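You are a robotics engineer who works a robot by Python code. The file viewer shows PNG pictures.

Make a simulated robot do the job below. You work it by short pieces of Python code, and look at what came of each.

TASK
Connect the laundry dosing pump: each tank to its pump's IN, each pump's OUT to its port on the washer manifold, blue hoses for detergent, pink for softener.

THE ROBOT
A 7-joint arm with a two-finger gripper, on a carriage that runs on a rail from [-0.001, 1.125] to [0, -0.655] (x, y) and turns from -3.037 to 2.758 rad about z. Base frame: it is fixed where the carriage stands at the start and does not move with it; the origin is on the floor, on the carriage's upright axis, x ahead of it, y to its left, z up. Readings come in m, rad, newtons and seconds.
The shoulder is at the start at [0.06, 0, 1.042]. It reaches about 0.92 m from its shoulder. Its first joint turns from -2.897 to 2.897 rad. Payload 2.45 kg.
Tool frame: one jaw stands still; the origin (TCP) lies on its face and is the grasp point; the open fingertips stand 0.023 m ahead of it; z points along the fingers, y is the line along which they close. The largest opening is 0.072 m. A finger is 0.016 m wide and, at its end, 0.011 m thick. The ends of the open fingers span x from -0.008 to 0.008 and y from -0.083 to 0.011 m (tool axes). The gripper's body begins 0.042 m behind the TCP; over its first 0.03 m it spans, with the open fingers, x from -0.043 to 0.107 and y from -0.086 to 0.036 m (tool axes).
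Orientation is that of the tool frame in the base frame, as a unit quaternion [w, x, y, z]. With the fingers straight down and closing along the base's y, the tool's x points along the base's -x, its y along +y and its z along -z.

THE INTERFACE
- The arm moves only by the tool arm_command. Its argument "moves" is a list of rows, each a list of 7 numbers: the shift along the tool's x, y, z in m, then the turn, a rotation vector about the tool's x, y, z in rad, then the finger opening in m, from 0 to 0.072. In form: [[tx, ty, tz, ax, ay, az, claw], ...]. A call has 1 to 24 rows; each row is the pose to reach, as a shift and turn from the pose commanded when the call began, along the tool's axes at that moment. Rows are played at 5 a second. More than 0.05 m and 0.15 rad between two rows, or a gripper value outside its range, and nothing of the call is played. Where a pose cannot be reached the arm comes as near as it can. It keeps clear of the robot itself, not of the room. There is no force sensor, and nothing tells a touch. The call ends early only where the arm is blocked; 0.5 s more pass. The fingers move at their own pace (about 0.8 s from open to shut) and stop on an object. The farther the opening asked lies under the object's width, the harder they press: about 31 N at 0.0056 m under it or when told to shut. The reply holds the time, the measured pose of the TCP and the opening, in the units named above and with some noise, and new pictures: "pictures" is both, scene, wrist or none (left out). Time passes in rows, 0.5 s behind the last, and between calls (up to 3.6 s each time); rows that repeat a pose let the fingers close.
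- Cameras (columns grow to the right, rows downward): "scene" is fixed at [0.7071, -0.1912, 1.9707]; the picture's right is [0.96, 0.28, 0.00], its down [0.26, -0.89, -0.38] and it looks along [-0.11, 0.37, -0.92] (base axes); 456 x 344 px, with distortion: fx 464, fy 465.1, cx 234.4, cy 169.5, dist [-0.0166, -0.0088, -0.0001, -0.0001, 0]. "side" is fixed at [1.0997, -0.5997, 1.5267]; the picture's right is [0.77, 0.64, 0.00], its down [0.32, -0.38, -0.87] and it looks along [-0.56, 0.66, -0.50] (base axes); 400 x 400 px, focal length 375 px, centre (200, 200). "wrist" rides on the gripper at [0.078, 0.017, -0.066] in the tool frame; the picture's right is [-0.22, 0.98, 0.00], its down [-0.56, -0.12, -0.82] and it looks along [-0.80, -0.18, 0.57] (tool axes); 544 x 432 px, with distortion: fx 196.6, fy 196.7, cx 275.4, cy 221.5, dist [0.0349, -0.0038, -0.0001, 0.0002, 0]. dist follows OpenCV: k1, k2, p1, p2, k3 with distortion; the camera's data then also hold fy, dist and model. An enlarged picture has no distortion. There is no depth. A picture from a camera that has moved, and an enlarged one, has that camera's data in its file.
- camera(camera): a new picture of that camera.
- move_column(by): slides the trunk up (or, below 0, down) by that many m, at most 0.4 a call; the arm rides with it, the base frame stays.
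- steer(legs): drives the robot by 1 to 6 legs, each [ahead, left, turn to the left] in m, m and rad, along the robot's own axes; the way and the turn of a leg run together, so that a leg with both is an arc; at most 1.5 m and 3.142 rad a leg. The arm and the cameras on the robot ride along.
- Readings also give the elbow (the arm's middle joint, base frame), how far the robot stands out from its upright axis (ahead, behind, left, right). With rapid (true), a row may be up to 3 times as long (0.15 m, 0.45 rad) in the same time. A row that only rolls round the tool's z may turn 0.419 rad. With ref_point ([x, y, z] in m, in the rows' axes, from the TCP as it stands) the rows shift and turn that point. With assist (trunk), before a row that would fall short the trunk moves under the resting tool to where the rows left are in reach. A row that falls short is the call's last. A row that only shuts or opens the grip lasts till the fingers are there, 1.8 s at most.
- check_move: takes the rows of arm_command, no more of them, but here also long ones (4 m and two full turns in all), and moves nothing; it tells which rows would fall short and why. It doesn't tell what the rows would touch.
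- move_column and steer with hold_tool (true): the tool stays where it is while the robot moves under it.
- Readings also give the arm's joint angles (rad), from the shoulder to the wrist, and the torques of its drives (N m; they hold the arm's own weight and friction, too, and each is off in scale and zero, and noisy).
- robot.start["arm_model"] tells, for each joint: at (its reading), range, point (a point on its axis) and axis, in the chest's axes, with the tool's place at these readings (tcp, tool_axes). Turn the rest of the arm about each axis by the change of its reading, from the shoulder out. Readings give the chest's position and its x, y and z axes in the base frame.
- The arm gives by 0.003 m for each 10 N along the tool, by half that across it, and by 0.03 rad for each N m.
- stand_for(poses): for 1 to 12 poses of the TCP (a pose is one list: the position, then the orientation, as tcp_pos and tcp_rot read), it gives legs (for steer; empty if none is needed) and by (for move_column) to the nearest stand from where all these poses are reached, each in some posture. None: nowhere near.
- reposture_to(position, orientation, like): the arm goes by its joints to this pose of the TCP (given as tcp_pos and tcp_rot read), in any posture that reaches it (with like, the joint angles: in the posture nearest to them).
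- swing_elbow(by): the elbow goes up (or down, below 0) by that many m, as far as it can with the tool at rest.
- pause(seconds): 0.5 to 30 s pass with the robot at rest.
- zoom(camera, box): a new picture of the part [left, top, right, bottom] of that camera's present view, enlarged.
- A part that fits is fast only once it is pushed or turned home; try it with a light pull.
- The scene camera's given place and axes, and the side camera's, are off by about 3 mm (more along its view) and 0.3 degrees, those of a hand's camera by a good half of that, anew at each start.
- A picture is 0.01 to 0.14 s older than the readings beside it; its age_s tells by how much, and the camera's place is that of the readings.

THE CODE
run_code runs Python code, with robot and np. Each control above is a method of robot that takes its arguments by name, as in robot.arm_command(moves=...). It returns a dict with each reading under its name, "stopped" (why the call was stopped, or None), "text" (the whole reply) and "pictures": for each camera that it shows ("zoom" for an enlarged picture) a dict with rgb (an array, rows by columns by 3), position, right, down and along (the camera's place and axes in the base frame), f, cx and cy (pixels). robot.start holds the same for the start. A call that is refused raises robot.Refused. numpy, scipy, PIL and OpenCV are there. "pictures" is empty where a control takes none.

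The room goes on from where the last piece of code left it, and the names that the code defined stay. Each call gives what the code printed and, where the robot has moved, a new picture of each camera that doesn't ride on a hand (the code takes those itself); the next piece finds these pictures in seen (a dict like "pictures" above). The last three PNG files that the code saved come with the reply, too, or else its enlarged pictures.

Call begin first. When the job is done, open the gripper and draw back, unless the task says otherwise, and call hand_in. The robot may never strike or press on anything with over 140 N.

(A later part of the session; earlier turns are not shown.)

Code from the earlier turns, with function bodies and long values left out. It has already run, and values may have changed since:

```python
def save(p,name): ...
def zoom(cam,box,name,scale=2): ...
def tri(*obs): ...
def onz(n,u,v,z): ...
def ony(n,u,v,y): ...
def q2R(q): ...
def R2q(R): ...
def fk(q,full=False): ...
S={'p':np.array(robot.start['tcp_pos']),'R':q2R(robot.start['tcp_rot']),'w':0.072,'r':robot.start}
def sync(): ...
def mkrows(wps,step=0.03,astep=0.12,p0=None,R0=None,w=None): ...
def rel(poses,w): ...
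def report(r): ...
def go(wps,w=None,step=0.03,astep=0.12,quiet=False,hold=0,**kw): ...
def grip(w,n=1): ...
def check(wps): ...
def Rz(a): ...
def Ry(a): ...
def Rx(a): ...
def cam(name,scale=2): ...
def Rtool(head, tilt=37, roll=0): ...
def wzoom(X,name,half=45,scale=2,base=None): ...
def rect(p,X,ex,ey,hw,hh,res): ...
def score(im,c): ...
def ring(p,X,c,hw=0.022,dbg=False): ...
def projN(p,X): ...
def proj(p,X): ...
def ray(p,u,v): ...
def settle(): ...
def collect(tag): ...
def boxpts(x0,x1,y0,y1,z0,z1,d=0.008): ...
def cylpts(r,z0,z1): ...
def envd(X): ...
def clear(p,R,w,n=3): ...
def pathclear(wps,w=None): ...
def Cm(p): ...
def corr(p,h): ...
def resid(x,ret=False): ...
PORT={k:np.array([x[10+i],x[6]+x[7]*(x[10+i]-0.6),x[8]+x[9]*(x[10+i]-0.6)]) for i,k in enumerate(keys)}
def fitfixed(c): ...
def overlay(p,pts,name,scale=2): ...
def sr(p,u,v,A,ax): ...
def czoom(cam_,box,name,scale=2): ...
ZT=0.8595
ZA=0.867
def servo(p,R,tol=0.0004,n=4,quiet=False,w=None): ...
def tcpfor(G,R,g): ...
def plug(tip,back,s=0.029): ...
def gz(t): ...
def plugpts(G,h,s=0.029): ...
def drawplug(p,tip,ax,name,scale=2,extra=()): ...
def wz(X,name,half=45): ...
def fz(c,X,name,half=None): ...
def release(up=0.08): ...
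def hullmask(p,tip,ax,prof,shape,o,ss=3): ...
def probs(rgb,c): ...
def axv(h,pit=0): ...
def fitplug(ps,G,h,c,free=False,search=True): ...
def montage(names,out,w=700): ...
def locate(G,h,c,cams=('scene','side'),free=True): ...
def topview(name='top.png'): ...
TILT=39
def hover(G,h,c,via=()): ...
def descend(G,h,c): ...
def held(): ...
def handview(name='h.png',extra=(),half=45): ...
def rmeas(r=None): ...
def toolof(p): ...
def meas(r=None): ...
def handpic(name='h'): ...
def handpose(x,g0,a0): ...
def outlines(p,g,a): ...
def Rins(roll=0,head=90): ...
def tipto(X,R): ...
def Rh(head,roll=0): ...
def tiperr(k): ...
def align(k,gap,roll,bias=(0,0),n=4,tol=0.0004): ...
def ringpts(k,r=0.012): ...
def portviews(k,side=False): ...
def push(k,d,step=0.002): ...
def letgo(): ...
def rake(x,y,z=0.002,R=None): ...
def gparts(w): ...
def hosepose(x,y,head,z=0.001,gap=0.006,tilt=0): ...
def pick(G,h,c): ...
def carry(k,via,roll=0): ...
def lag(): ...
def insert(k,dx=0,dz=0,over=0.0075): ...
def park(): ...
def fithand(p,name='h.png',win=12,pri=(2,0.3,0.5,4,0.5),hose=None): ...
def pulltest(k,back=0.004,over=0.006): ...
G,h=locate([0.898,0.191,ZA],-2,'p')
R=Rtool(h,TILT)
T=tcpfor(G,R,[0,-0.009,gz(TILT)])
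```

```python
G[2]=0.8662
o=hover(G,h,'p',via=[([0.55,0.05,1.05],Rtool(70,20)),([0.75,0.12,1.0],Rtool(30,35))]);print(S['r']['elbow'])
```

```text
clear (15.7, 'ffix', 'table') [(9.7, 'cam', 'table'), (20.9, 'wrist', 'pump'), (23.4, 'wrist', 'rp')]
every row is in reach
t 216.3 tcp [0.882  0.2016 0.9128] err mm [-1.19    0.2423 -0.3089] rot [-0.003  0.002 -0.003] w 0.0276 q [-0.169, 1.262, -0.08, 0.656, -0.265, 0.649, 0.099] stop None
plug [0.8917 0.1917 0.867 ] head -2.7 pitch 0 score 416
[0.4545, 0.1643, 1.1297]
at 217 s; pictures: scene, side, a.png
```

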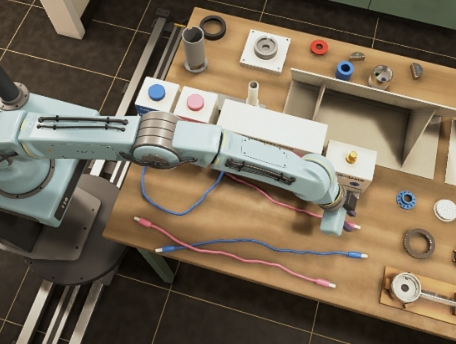

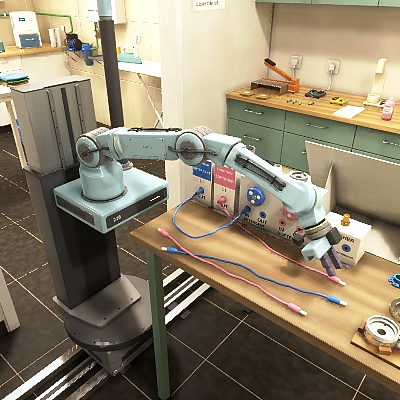

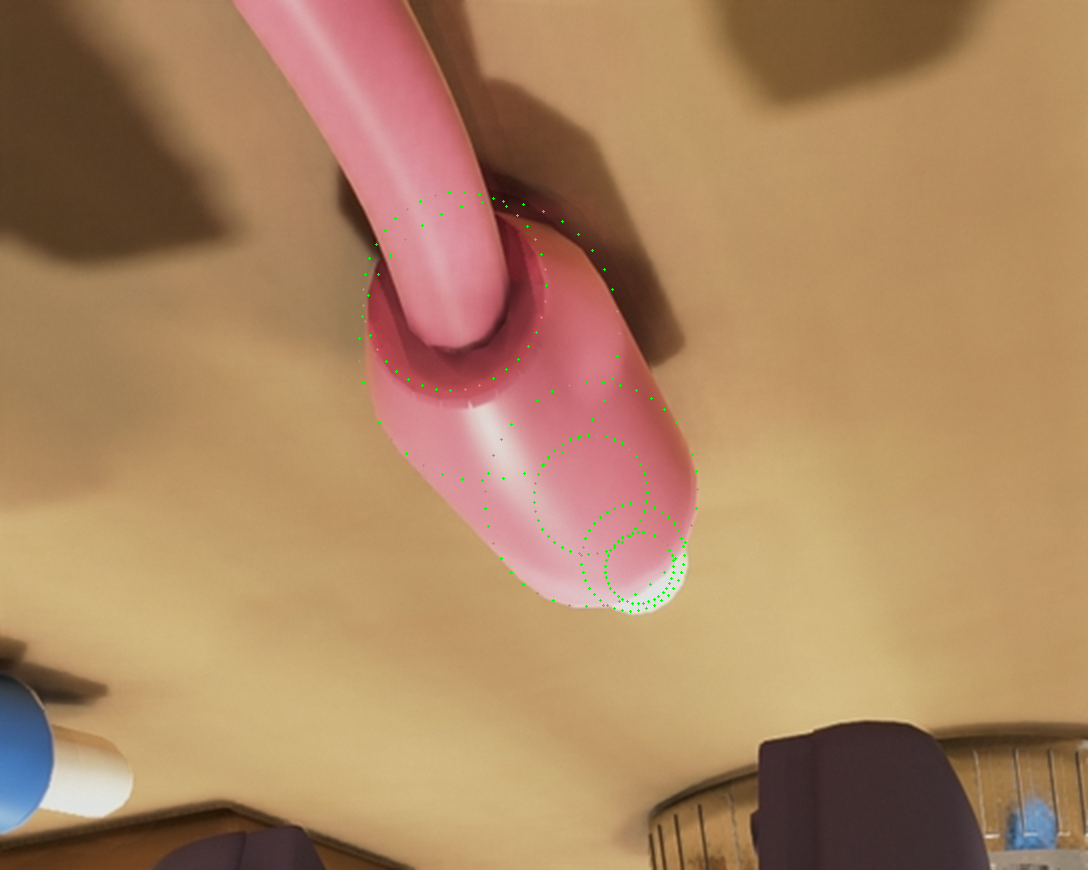

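```python
G=np.array([0.8962,0.1913,0.8658]);S['hose']=-110
pick(G,h,'p')
```

```text
t 219.5 tcp [0.8819 0.2    0.8842] err mm [0.076  0.3196 1.5308] rot [-0.002 -0.002  0.005] w 0.0276 q [-0.161, 1.293, -0.072, 0.686, -0.25, 0.565, 0.119] stop None
at [-0.886  -1.2049  0.5214]
width 0.0137 None
in hand [-0.0002 -0.007   0.0225] 39.53549698123791
t 221.9 tcp [0.8819 0.1999 0.9279] err mm [0.076  0.2196 0.2308] rot [-0.003 -0.002  0.007] w 0.0137 q [-0.161, 1.232, -0.07, 0.679, -0.26, 0.644, 0.08] stop None
hand fit (up,fwd,lat mm; pitch,yaw deg) [ 0.9  -0.26 -0.07  1.06  0.56] n 82 med 0.78 g [-0.0006 -0.0071  0.0216] tilt 38.5 tip [-0.0233 -0.0068  0.0396]
at 222 s; pictures: scene, side, a.png
```

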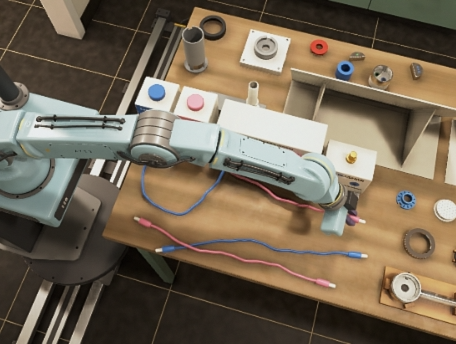

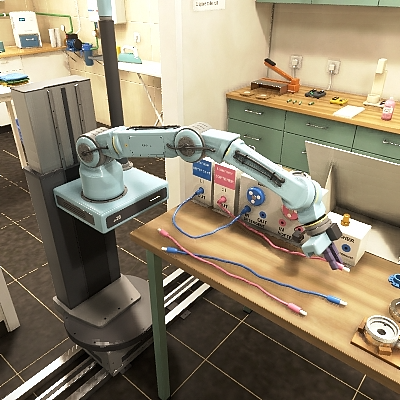

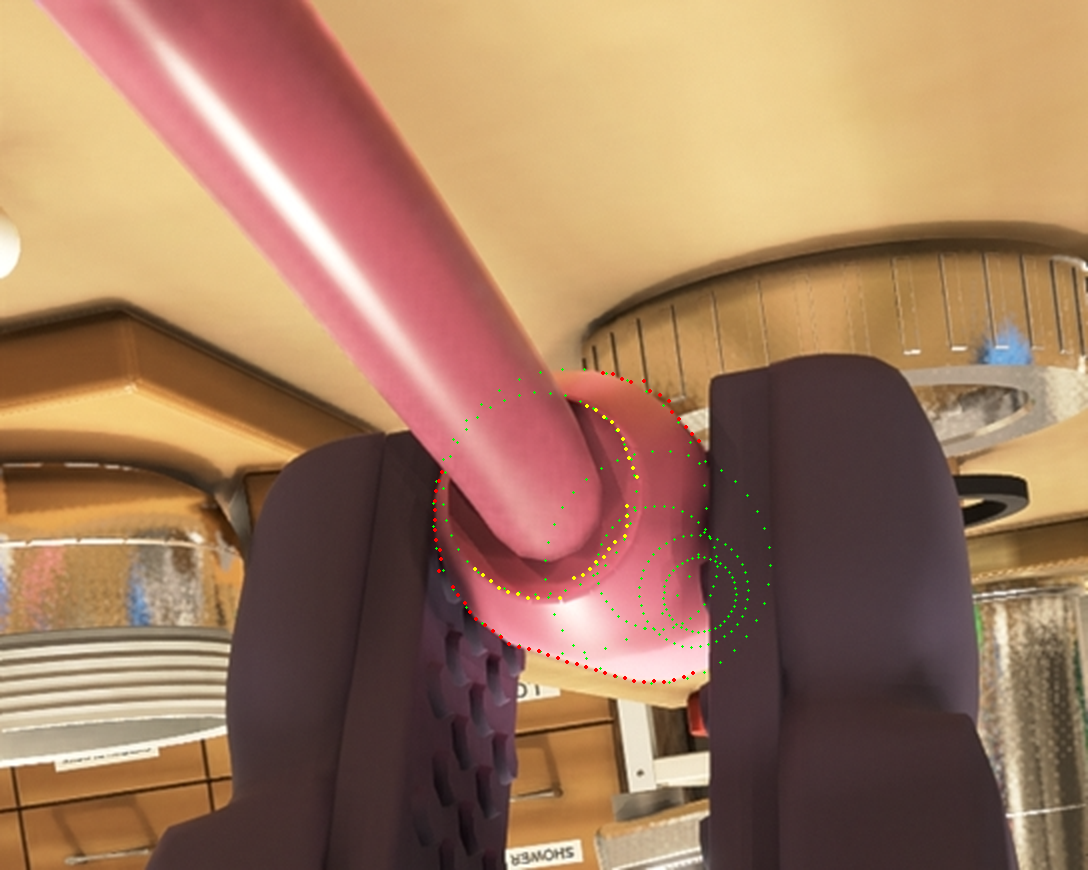

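```python
S['hose']=-90
carry('SI',[([0.87,0.195,0.93],22,0),([0.79,0.22,0.93],58,0),([0.705,0.245,0.92],90,0)])
czoom('side',[190,150,360,320],'b');
```

```text
clear (34.5, 'fmov', 'rp') [(4.8, 'motor', 'rp'), (6.0, 'ffix', 'pump'), (6.2, 'fmov', 'pump'), (6.6, 'fmov', 'rp'), (16.7, 'ffix', 'rp')]
every row is in reach
t 228.5 tcp [0.6835 0.2158 0.9261] err mm [ 1.5814 -1.5178  0.5123] rot [-0.001  0.    -0.004] w 0.0137 q [0.475, 1.161, 0.97, 1.344, -0.518, 1.0, -1.627] stop None
hand fit (up,fwd,lat mm; pitch,yaw deg) [ 0.07 -0.35  0.11 -0.93 -0.75] n 75 med 0.52 g [-0.0004 -0.007   0.0213] tilt 39.4 tip [-0.0228 -0.0071  0.0397]
tip-port mm [ 0.8  -5.06 -1.12] axis [-0.002  1.    -0.006] q [0.449, 1.175, 0.976, 1.328, -0.515, 1.005, -1.632]
at 232 s; pictures: scene, side, a.png, c.png, b.png
```

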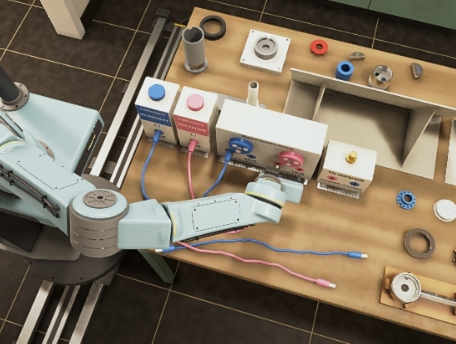

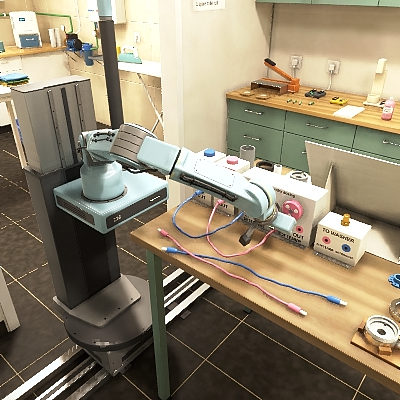

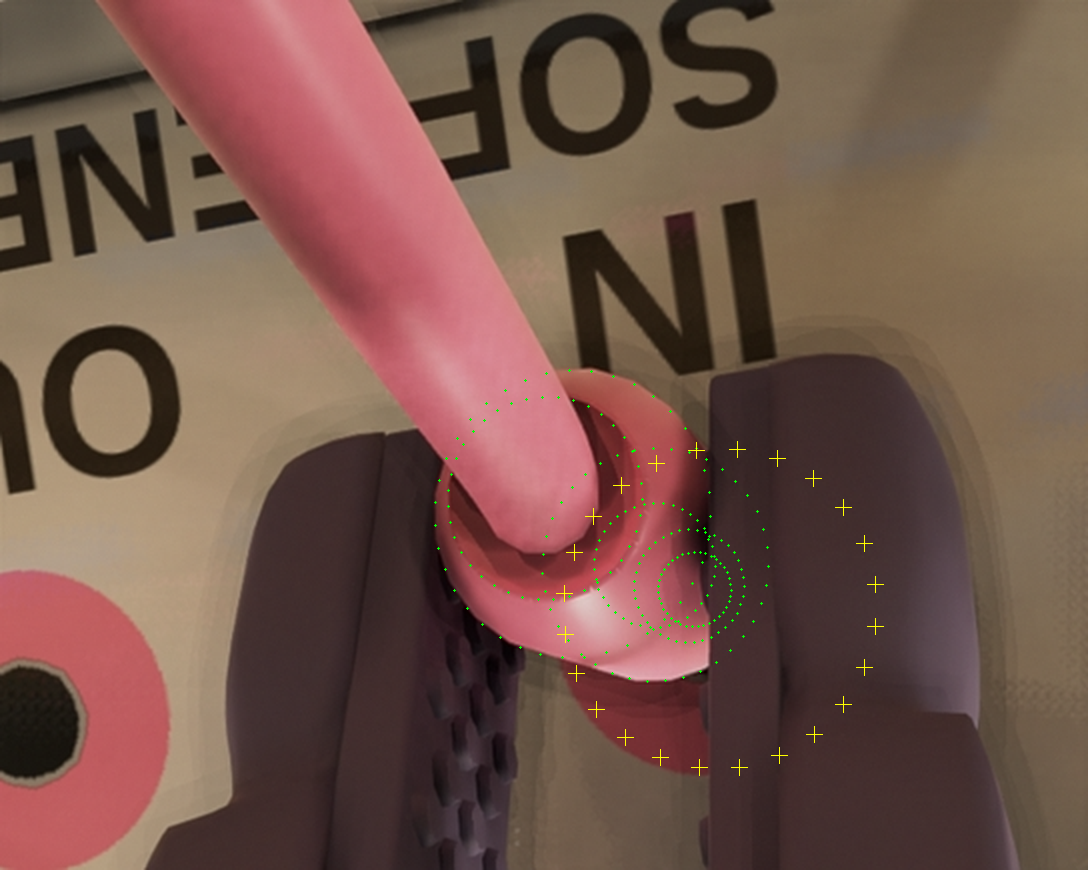

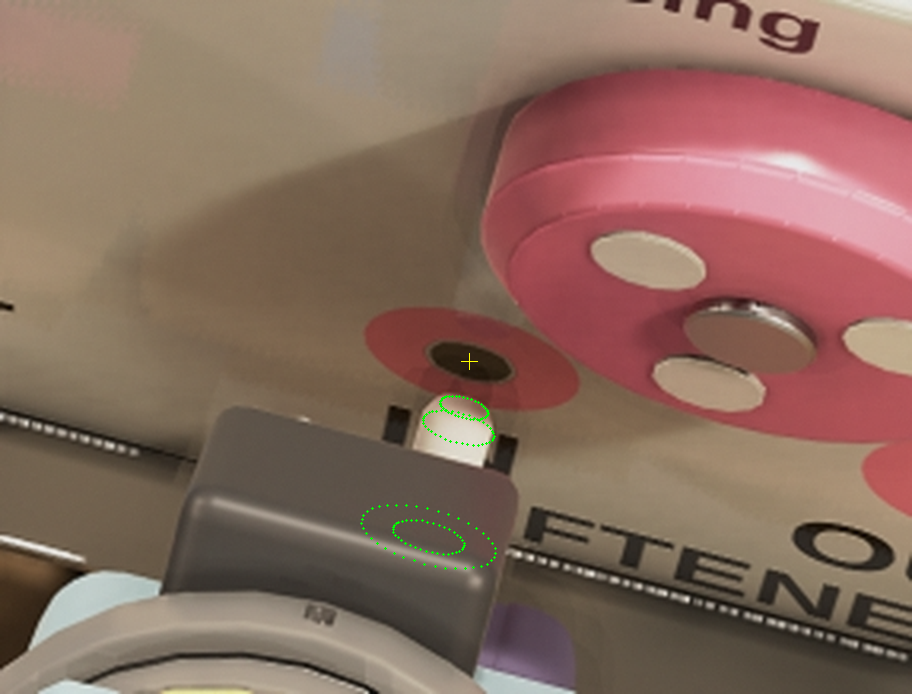

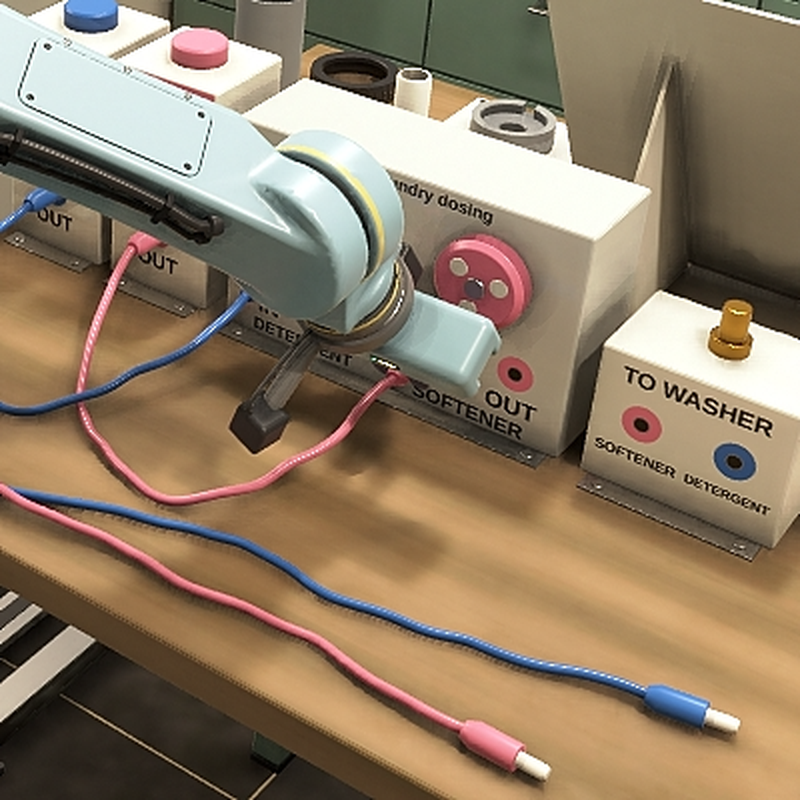

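```python
if insert('SI',dx=-0.2,dz=1.3,over=0.008):
    pulltest('SI',back=0.005,over=0.006);fz('scene',PORT['SI'],'c',25)
```

```text
push 0.0061 tip-port [ 0.   0.9 -0.5] lag [-0.5  0.4  0.7] ax [-0.     1.    -0.005] tq [1.72, -25.78, 8.38, -3.98, 0.54, -0.17, -0.07] w 0.0137
push 0.004 tip-port [-0.5  3.6  0.9] lag [-0.2  1.7 -0.7] ax [-0.005  1.    -0.003] tq [0.58, -25.51, 8.99, -5.0, 0.63, -0.63, -0.06] w 0.0137
push 0.004 tip-port [-0.9  8.6  0.5] lag [ 0.1  0.8 -0.3] ax [-0.006  1.    -0.004] tq [0.01, -24.52, 8.82, -4.68, 0.66, -0.87, 0.04] w 0.0137
push 0.004 tip-port [-1.5 11.2 -0.5] lag [0.8 2.1 0.7] ax [-0.005  1.    -0.004] tq [-2.06, -25.21, 9.46, -4.04, 0.96, -0.84, 0.04] w 0.0137
push 0.004 tip-port [ 0.4 12.   0.4] lag [-0.8  5.3 -0.3] ax [ 0.001  1.    -0.007] tq [-4.71, -24.95, 10.99, -3.05, 1.38, -0.85, 0.0] w 0.0137
push 0.003 tip-port [ 1.  15.7 -0.2] lag [-1.2  4.6  0.4] ax [ 0.003  1.    -0.007] tq [-4.01, -24.96, 11.6, -3.17, 1.53, -0.51, -0.06] w 0.0137
push 0.004 tip-port [ 0.9 16.1 -0.2] lag [-1.2  8.2  0.3] ax [ 0.004  1.    -0.008] tq [-7.71, -25.59, 13.35, -2.53, 2.01, -0.77, -0.07] w 0.0137
push -0.013 tip-port [-0.  15.3 -0.7] lag [-0.5 -3.9  1.3] ax [-0.003  1.     0.003] tq [6.67, -25.3, 5.83, -5.24, -0.24, 0.07, -0.13] w 0.0137
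push 0.011 tip-port [ 0.  15.   0.1] lag [-0.6  7.2  0. ] ax [-0.003  1.    -0.008] tq [-3.58, -25.86, 11.5, -5.25, 1.36, -1.29, -0.03] w 0.0137
push -0.0055 tip-port [ 0.7 15.8  0.7] lag [-1.2  1.1 -0.5] ax [-0.001  1.    -0.004] tq [0.98, -25.25, 9.09, -4.75, 0.72, -0.63, -0.1] w 0.0137
at 242 s; pictures: scene, side, pull.png, c.png
```

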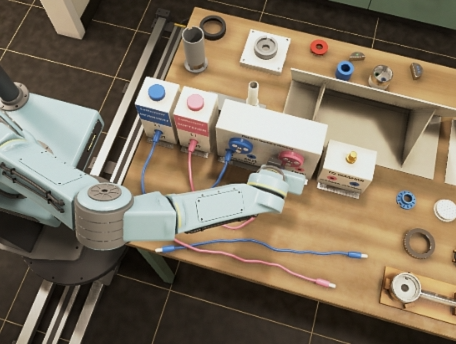

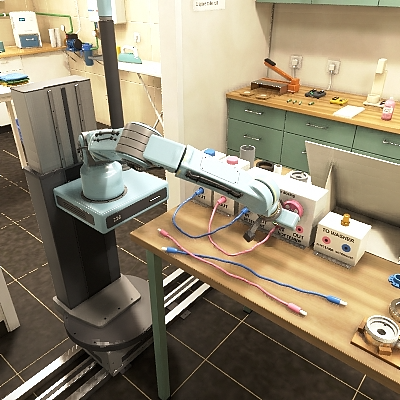

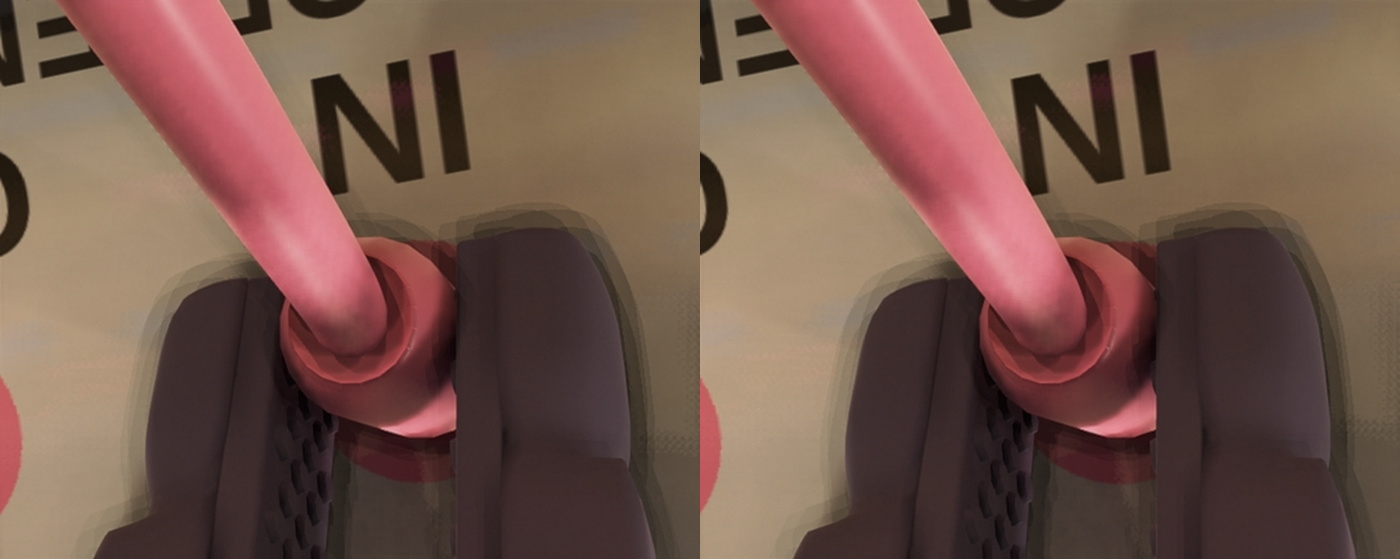

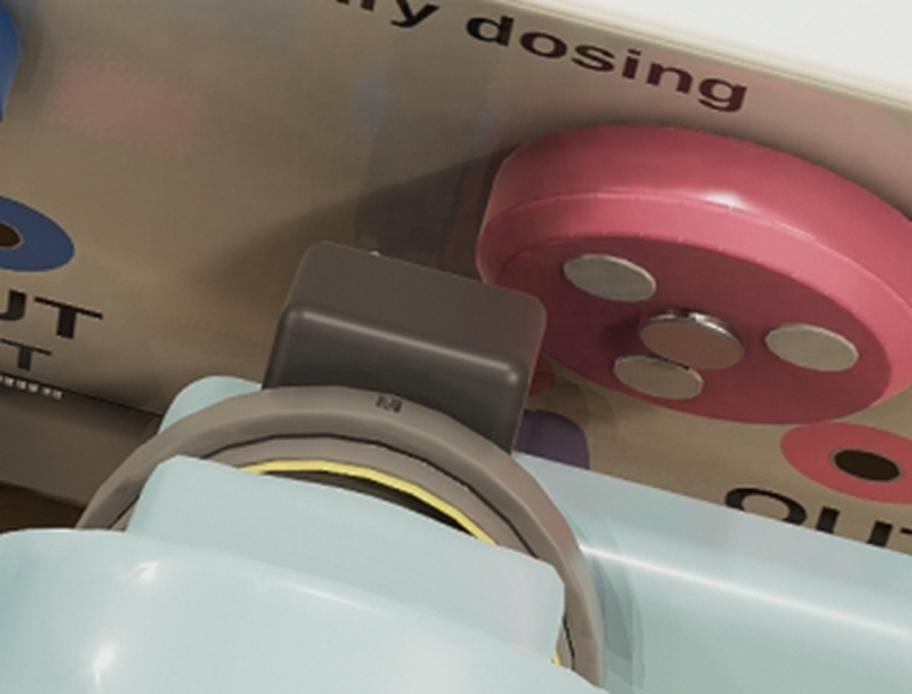

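```python
letgo();park();topview();czoom('side',[170,160,320,290],'b');
for G_,h_ in [([0.921,0.1196,0.866],9.3),([0.9267,0.1196,0.866],9.3),([0.866,0.034,0.866],0)]:
    for t in (39,42):
        R=Rtool(h_,t);T=tcpfor(G_,R,[0,-0.009,gz(t)]);print(G_,t,'wrist dist',np.linalg.norm(T-R[:,2]*0.1816-[0.06,0.1015,1.042]))
```

```text
width 0.0258 None
t 245.1 tcp [0.6791 0.2053 0.9997] err mm [1.231  0.1635 0.7846] rot [-0.004  0.002  0.   ] w 0.0258 q [0.511, 1.073, 1.033, 1.311, -0.525, 1.155, -1.662] stop None
(47.0, 'fmov', 'rp')
t 247.7 tcp [ 0.3618 -0.0011  1.1011] err mm [ 1.8 -1.1  1.1] rot [-0.001 -0.001  0.   ] w 0.0258 q [1.478, -0.012, 1.143, 2.224, -0.279, 1.08, -2.203] stop None
[0.921, 0.1196, 0.866] 39 wrist dist 0.733497587530988
[0.921, 0.1196, 0.866] 42 wrist dist 0.725449919769799
[0.9267, 0.1196, 0.866] 39 wrist dist 0.7391956828145305
[0.9267, 0.1196, 0.866] 42 wrist dist 0.7311465355028194
[0.866, 0.034, 0.866] 39 wrist dist 0.6807788459086727
[0.866, 0.034, 0.866] 42 wrist dist 0.6726786339875138
at 248 s; pictures: scene, side, top.png, b.png
```

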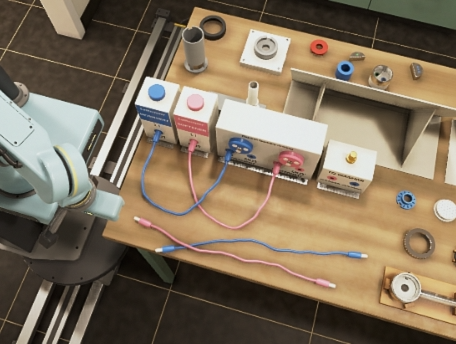

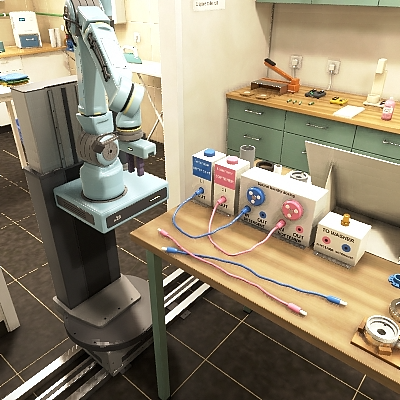

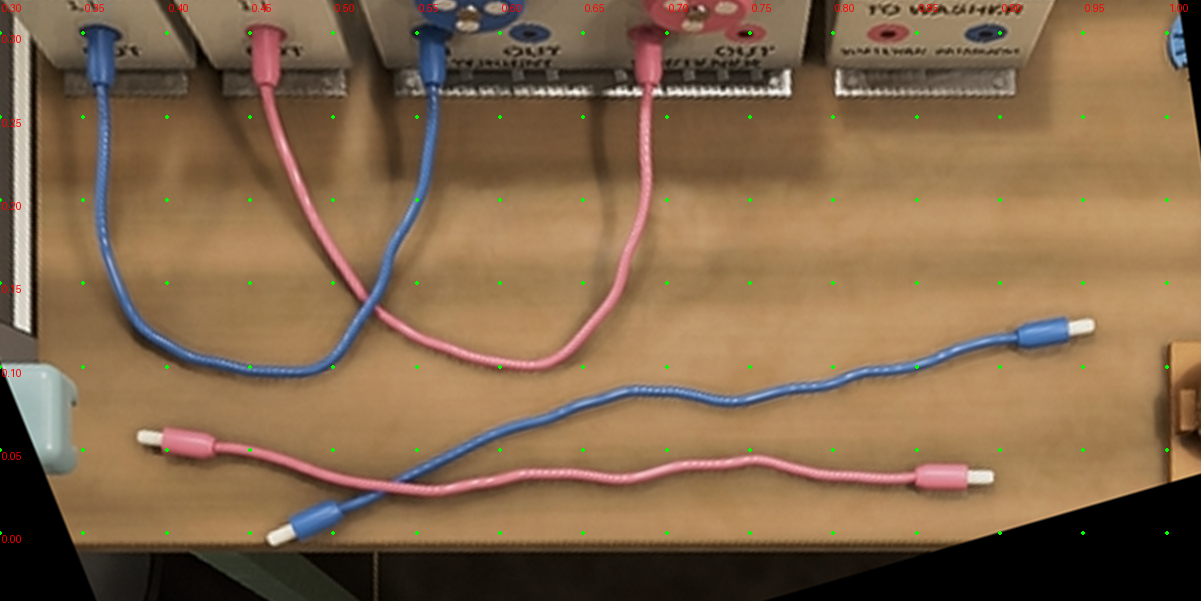

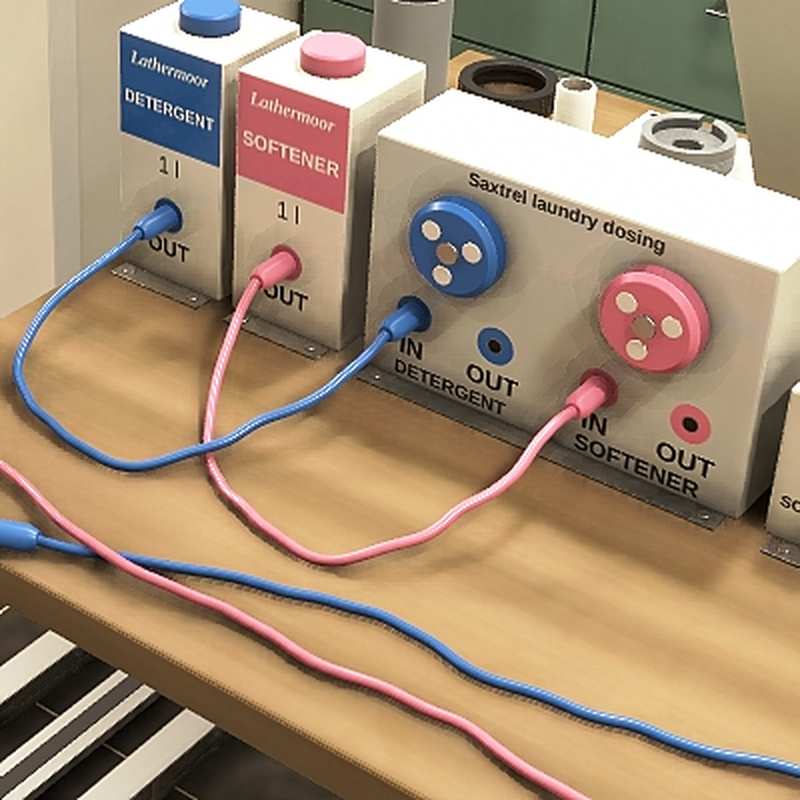

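```python
def hosepose(x,y,head,z=0.001,gap=0.006,tilt=0):
    R=Rtool(head,tilt);return (tcpfor([x,y,ZT+z],R,[0.008 if tilt>0 else 0,-gap,0.023]),R)
wps=[([0.55,0.05,1.05],Rtool(50,0)),hosepose(0.758,0.0828,14,0.09),hosepose(0.758,0.0828,14,0.02)]
print(pathclear(wps,0.018));check(wps+[hosepose(0.758,0.0828,14)])
go(wps,w=0.018)
tp,tR=meas();print(tp+tR@[0,-0.006,0.023])
p=wz([0.758,0.0828,0.862],'a',60);overlay(p,[np.array([0.758+d,0.0828+d*0.25,0.862]) for d in(-0.01,0,0.01)],'a.png')
```

```text
(20.0, 'ffix', 'table')
every row is in reach
t 251.7 tcp [0.7569 0.0874 0.9026] err mm [ 0.3515 -1.2218  0.1   ] rot [-0.     0.004  0.004] w 0.0176 q [0.192, 1.176, 0.487, 0.843, -0.894, 1.438, -0.469] stop None
[0.7581 0.082  0.8804]
at 252 s; pictures: scene, side, a.png
```

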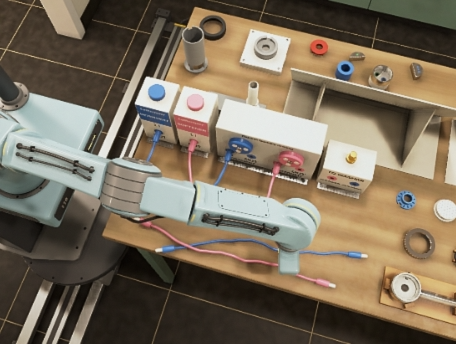

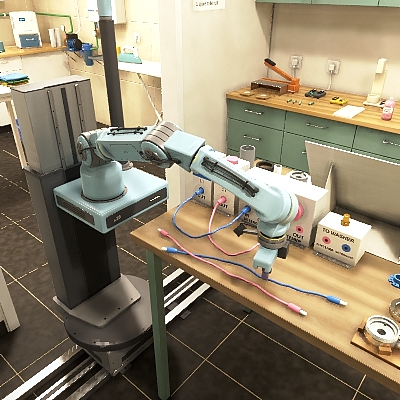

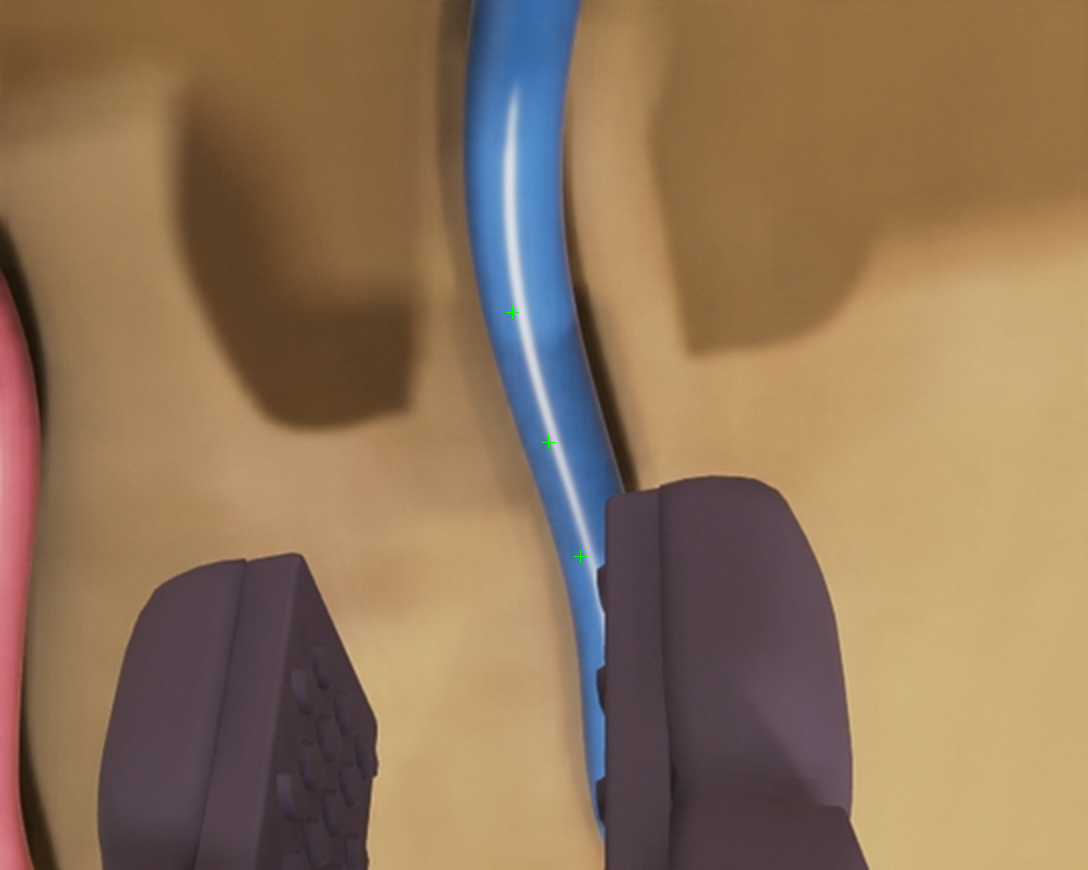

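```python
go([hosepose(0.758,0.0835,14,0.0003)],step=0.006,hold=1)
w=grip(0.002,2)
if w>0.0035:
    go([hosepose(0.758,0.0835,14,0.005),hosepose(0.733,0.135,20,0.005),hosepose(0.733,0.135,20,0.001)],step=0.006)
    grip(0.018);go([hosepose(0.733,0.137,20,0.001),hosepose(0.733,0.137,20,0.02)],step=0.01,quiet=True)
    go([hosepose(0.733,0.134,20,0.09),([0.55,0.05,1.05],Rtool(50,0)),([0.36,0.0,1.1],Rtool(90,0))],step=0.04)
topview()
```

```text
t 252.7 tcp [0.7579 0.0897 0.884 ] err mm [1.3515 0.3782 1.2   ] rot [-0.002  0.002  0.006] w 0.0176 q [0.188, 1.203, 0.482, 0.843, -0.888, 1.405, -0.454] stop None
width 0.0055 None
t 256.7 tcp [0.7325 0.1396 0.884 ] err mm [ 1.5521 -1.0382  0.5   ] rot [-0.006 -0.001 -0.001] w 0.0055 q [0.169, 1.136, 0.538, 1.033, -0.915, 1.297, -0.361] stop None
width 0.0183 None
t 261.8 tcp [ 0.3605 -0.0002  1.1008] err mm [ 0.5 -0.2  0.8] rot [-0.001 -0.004  0.003] w 0.0183 q [1.52, -0.017, 1.18, 2.227, -0.269, 1.075, -2.213] stop None
at 262 s; pictures: scene, side, top.png
```

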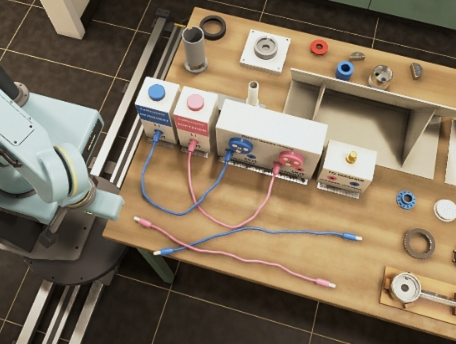

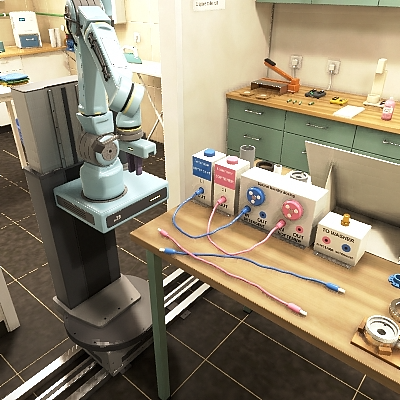

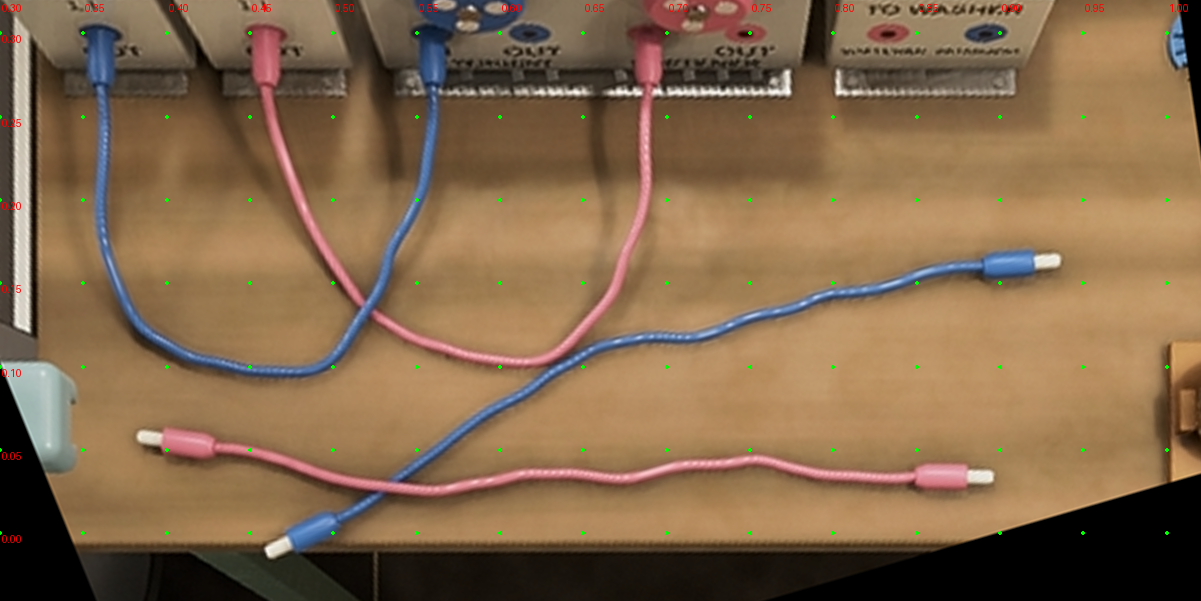

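```python
G,h=locate([0.907,0.162,ZA],4,'b')
o=hover(G,h,'b',via=[([0.55,0.05,1.05],Rtool(70,20)),([0.76,0.11,1.0],Rtool(30,35))]);print(S['r']['elbow'])
```

```text
plug [0.9058 0.1614 0.8658] head 4.8 pitch 0.6 score 540
clear (15.3, 'ffix', 'table') [(9.3, 'cam', 'table'), (42.0, 'body', 'table'), (60.1, 'wrist', 'rp')]
every row is in reach
t 266.9 tcp [0.8916 0.1697 0.9135] err mm [ 0.2604 -0.5372  0.7906] rot [-0.004 -0.001 -0.   ] w 0.0283 q [-0.051, 1.292, 0.115, 0.595, -0.335, 0.672, -0.11] stop None
plug [0.9053 0.1619 0.867 ] head 4.6 pitch 0 score 433
[0.4593, 0.129, 1.1191]
at 267 s; pictures: scene, side, loc.png, a.png
```

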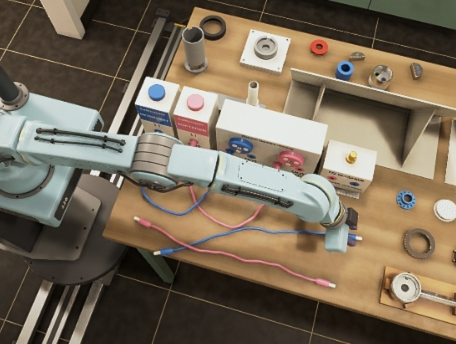

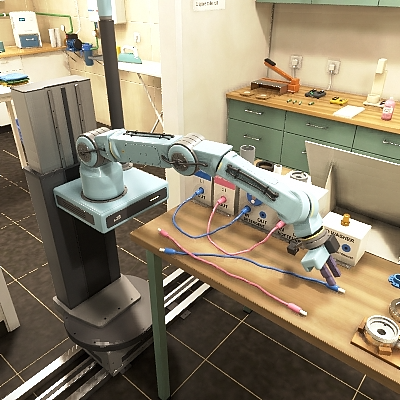

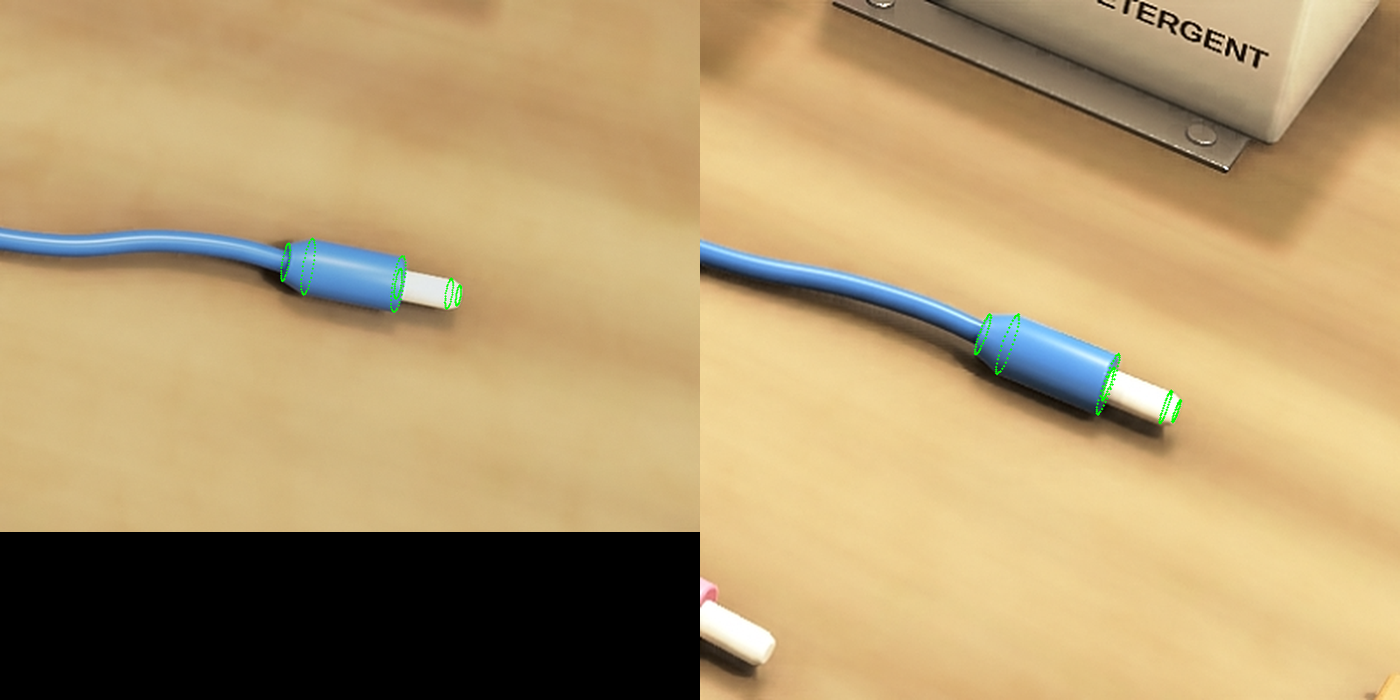

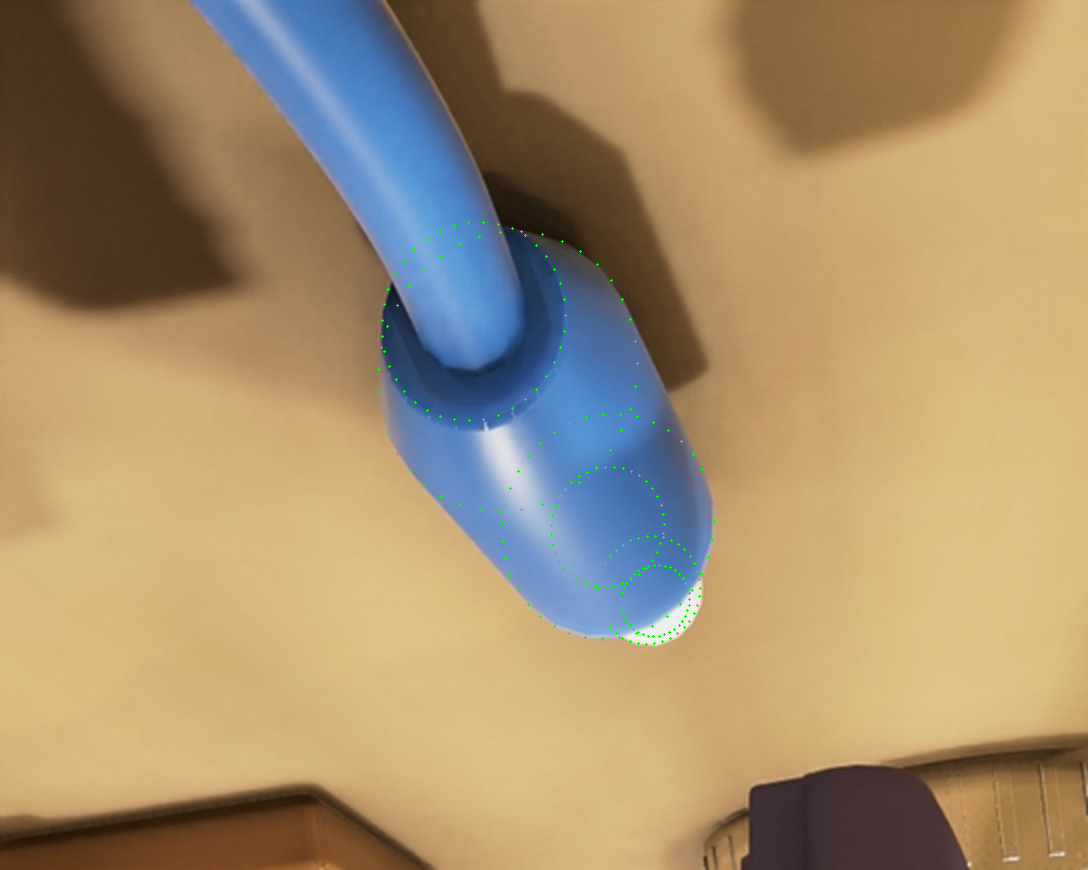

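```python
G=np.array([0.9058,0.1617,0.8662]);S['hose']=-110
if pick(G,h,'b'):
    for k in('MD','MS'):
        for roll in (15,20,25,35,40,45,50):
            R=Rins(roll);T=tipto(PORT[k]+[0,0.016,0],R);print(k,roll,round(np.linalg.norm(T-R[:,2]*0.1816-[0.06,0.1015,1.042]),4),clear(T,R,0.026,5))
```

```text
t 270.3 tcp [0.8907 0.1708 0.8827] err mm [ 0.4816  0.6355 -0.8497] rot [-0.005  0.005  0.002] w 0.0283 q [-0.052, 1.323, 0.112, 0.618, -0.326, 0.611, -0.084] stop None
at [-1.318   2.0771  0.0319]
width 0.013 None
in hand [-0.0008 -0.007   0.0226] 38.95154762358495
t 272.7 tcp [0.8905 0.17   0.9289] err mm [ 0.2816 -0.1645  0.3503] rot [-0.005  0.003  0.002] w 0.0134 q [-0.052, 1.262, 0.11, 0.614, -0.333, 0.684, -0.115] stop None
hand fit (up,fwd,lat mm; pitch,yaw deg) [-0.13 -0.68 -0.21  2.06 -0.22] n 81 med 0.8 g [-0.0002 -0.0072  0.0223] tilt 36.9 tip [-0.0234 -0.0073  0.0397]
MD 15 0.7767 [(5.9, 'fmov', 'man'), (6.0, 'ffix', 'man'), (26.1, 'ffix', 'brass'), (34.1, 'motor', 'man'), (35.2, 'body', 'man')]
MD 20 0.7632 [(5.9, 'fmov', 'man'), (6.0, 'ffix', 'man'), (26.1, 'ffix', 'brass'), (30.7, 'motor', 'man'), (34.2, 'body', 'man')]
MD 25 0.7502 [(5.9, 'fmov', 'man'), (6.0, 'ffix', 'man'), (26.1, 'ffix', 'brass'), (27.2, 'motor', 'man'), (34.0, 'body', 'man')]
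MD 35 0.7262 [(5.9, 'fmov', 'man'), (6.0, 'ffix', 'man'), (21.2, 'motor', 'man'), (26.1, 'ffix', 'brass'), (33.9, 'body', 'man')]
MD 40 0.7154 [(5.9, 'fmov', 'man'), (6.0, 'ffix', 'man'), (19.7, 'motor', 'man'), (26.1, 'ffix', 'brass'), (31.3, 'cam', 'table')]
MD 45 0.7056 [(5.9, 'fmov', 'man'), (6.0, 'ffix', 'man'), (19.5, 'motor', 'man'), (26.1, 'ffix', 'brass'), (27.8, 'cam', 'table')]
MD 50 0.6969 [(5.9, 'fmov', 'man'), (6.0, 'ffix', 'man'), (19.5, 'motor', 'man'), (24.6, 'cam', 'table'), (26.2, 'ffix', 'brass')]
MS 15 0.7206 [(5.9, 'fmov', 'man'), (6.1, 'ffix', 'man'), (19.6, 'motor', 'pump'), (25.9, 'fmov', 'brass'), (28.5, 'ffix', 'pump')]
MS 20 0.7071 [(5.9, 'fmov', 'man'), (6.1, 'ffix', 'man'), (19.6, 'motor', 'pump'), (25.9, 'fmov', 'brass'), (27.6, 'body', 'rp')]
MS 25 0.6941 [(5.9, 'fmov', 'man'), (6.1, 'ffix', 'man'), (19.5, 'motor', 'pump'), (22.7, 'motor', 'rp'), (25.7, 'body', 'rp')]
MS 35 0.6701 [(5.9, 'fmov', 'man'), (6.1, 'ffix', 'man'), (12.0, 'motor', 'rp'), (19.5, 'motor', 'pump'), (25.1, 'body', 'rp')]
MS 40 0.6593 [(5.9, 'fmov', 'man'), (6.1, 'ffix', 'man'), (9.4, 'motor', 'rp'), (19.5, 'motor', 'pump'), (25.9, 'body', 'rp')]
MS 45 0.6495 [(5.9, 'fmov', 'man'), (6.1, 'ffix', 'man'), (8.7, 'motor', 'rp'), (19.4, 'motor', 'pump'), (25.9, 'fmov', 'brass')]
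MS 50 0.6409 [(5.9, 'fmov', 'man'), (6.1, 'ffix', 'man'), (8.8, 'motor', 'rp'), (19.4, 'motor', 'pump'), (24.6, 'cam', 'table')]
at 274 s; pictures: scene, side, a.png
```

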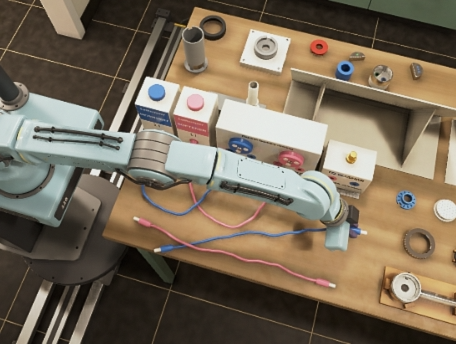

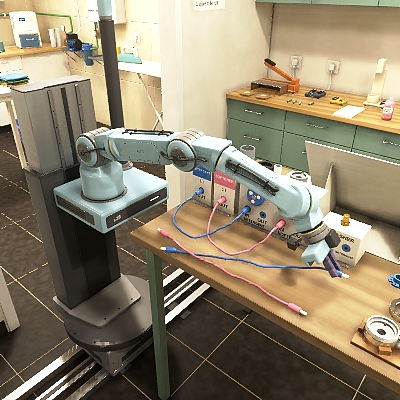

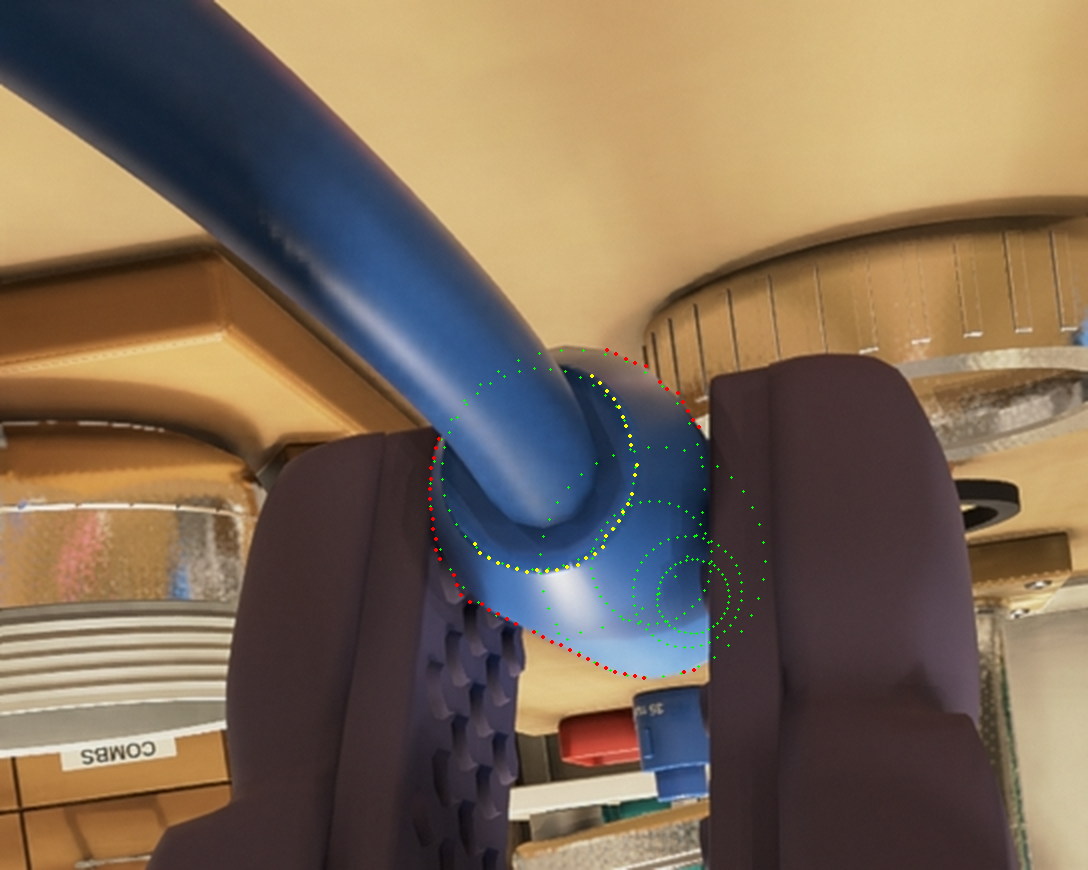

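```python
via=[([0.915,0.19,0.925],30,15),([0.895,0.225,0.925],60,31)]
for X,hh,rr in via:
    R=Rh(hh,rr);print(np.linalg.norm(tipto(X,R)-R[:,2]*0.1816-[0.06,0.1015,1.042]))
carry('MD',via,roll=40)
p=fz('side',PORT['MD'],'b',22);drawplug(p,*held(),'b.png',extra=[PORT['MD']])
```

```text
0.7026011645795811
0.6828199098216338
clear (31.3, 'cam', 'table') [(5.9, 'fmov', 'man'), (6.0, 'ffix', 'man'), (19.7, 'motor', 'man'), (26.1, 'ffix', 'brass'), (30.7, 'fmov', 'brass')]
every row is in reach
t 279.7 tcp [0.8671 0.2181 0.9189] err mm [0.1102 0.3395 1.099 ] rot [ 0.001 -0.003  0.004] w 0.0134 q [0.258, 1.449, 1.093, 0.679, -0.618, 0.763, -2.07] stop None
hand fit (up,fwd,lat mm; pitch,yaw deg) [ 0.02 -0.48  0.06  0.03 -0.25] n 75 med 0.54 g [ 0.0002 -0.0071  0.022 ] tilt 36.9 tip [-0.023  -0.0074  0.0394]
tip-port mm [ 0.18 -5.07  0.06] axis [0.006 1.    0.003] q [0.237, 1.442, 1.079, 0.688, -0.616, 0.742, -2.037]
at 281 s; pictures: scene, side, a.png, c.png, b.png
```

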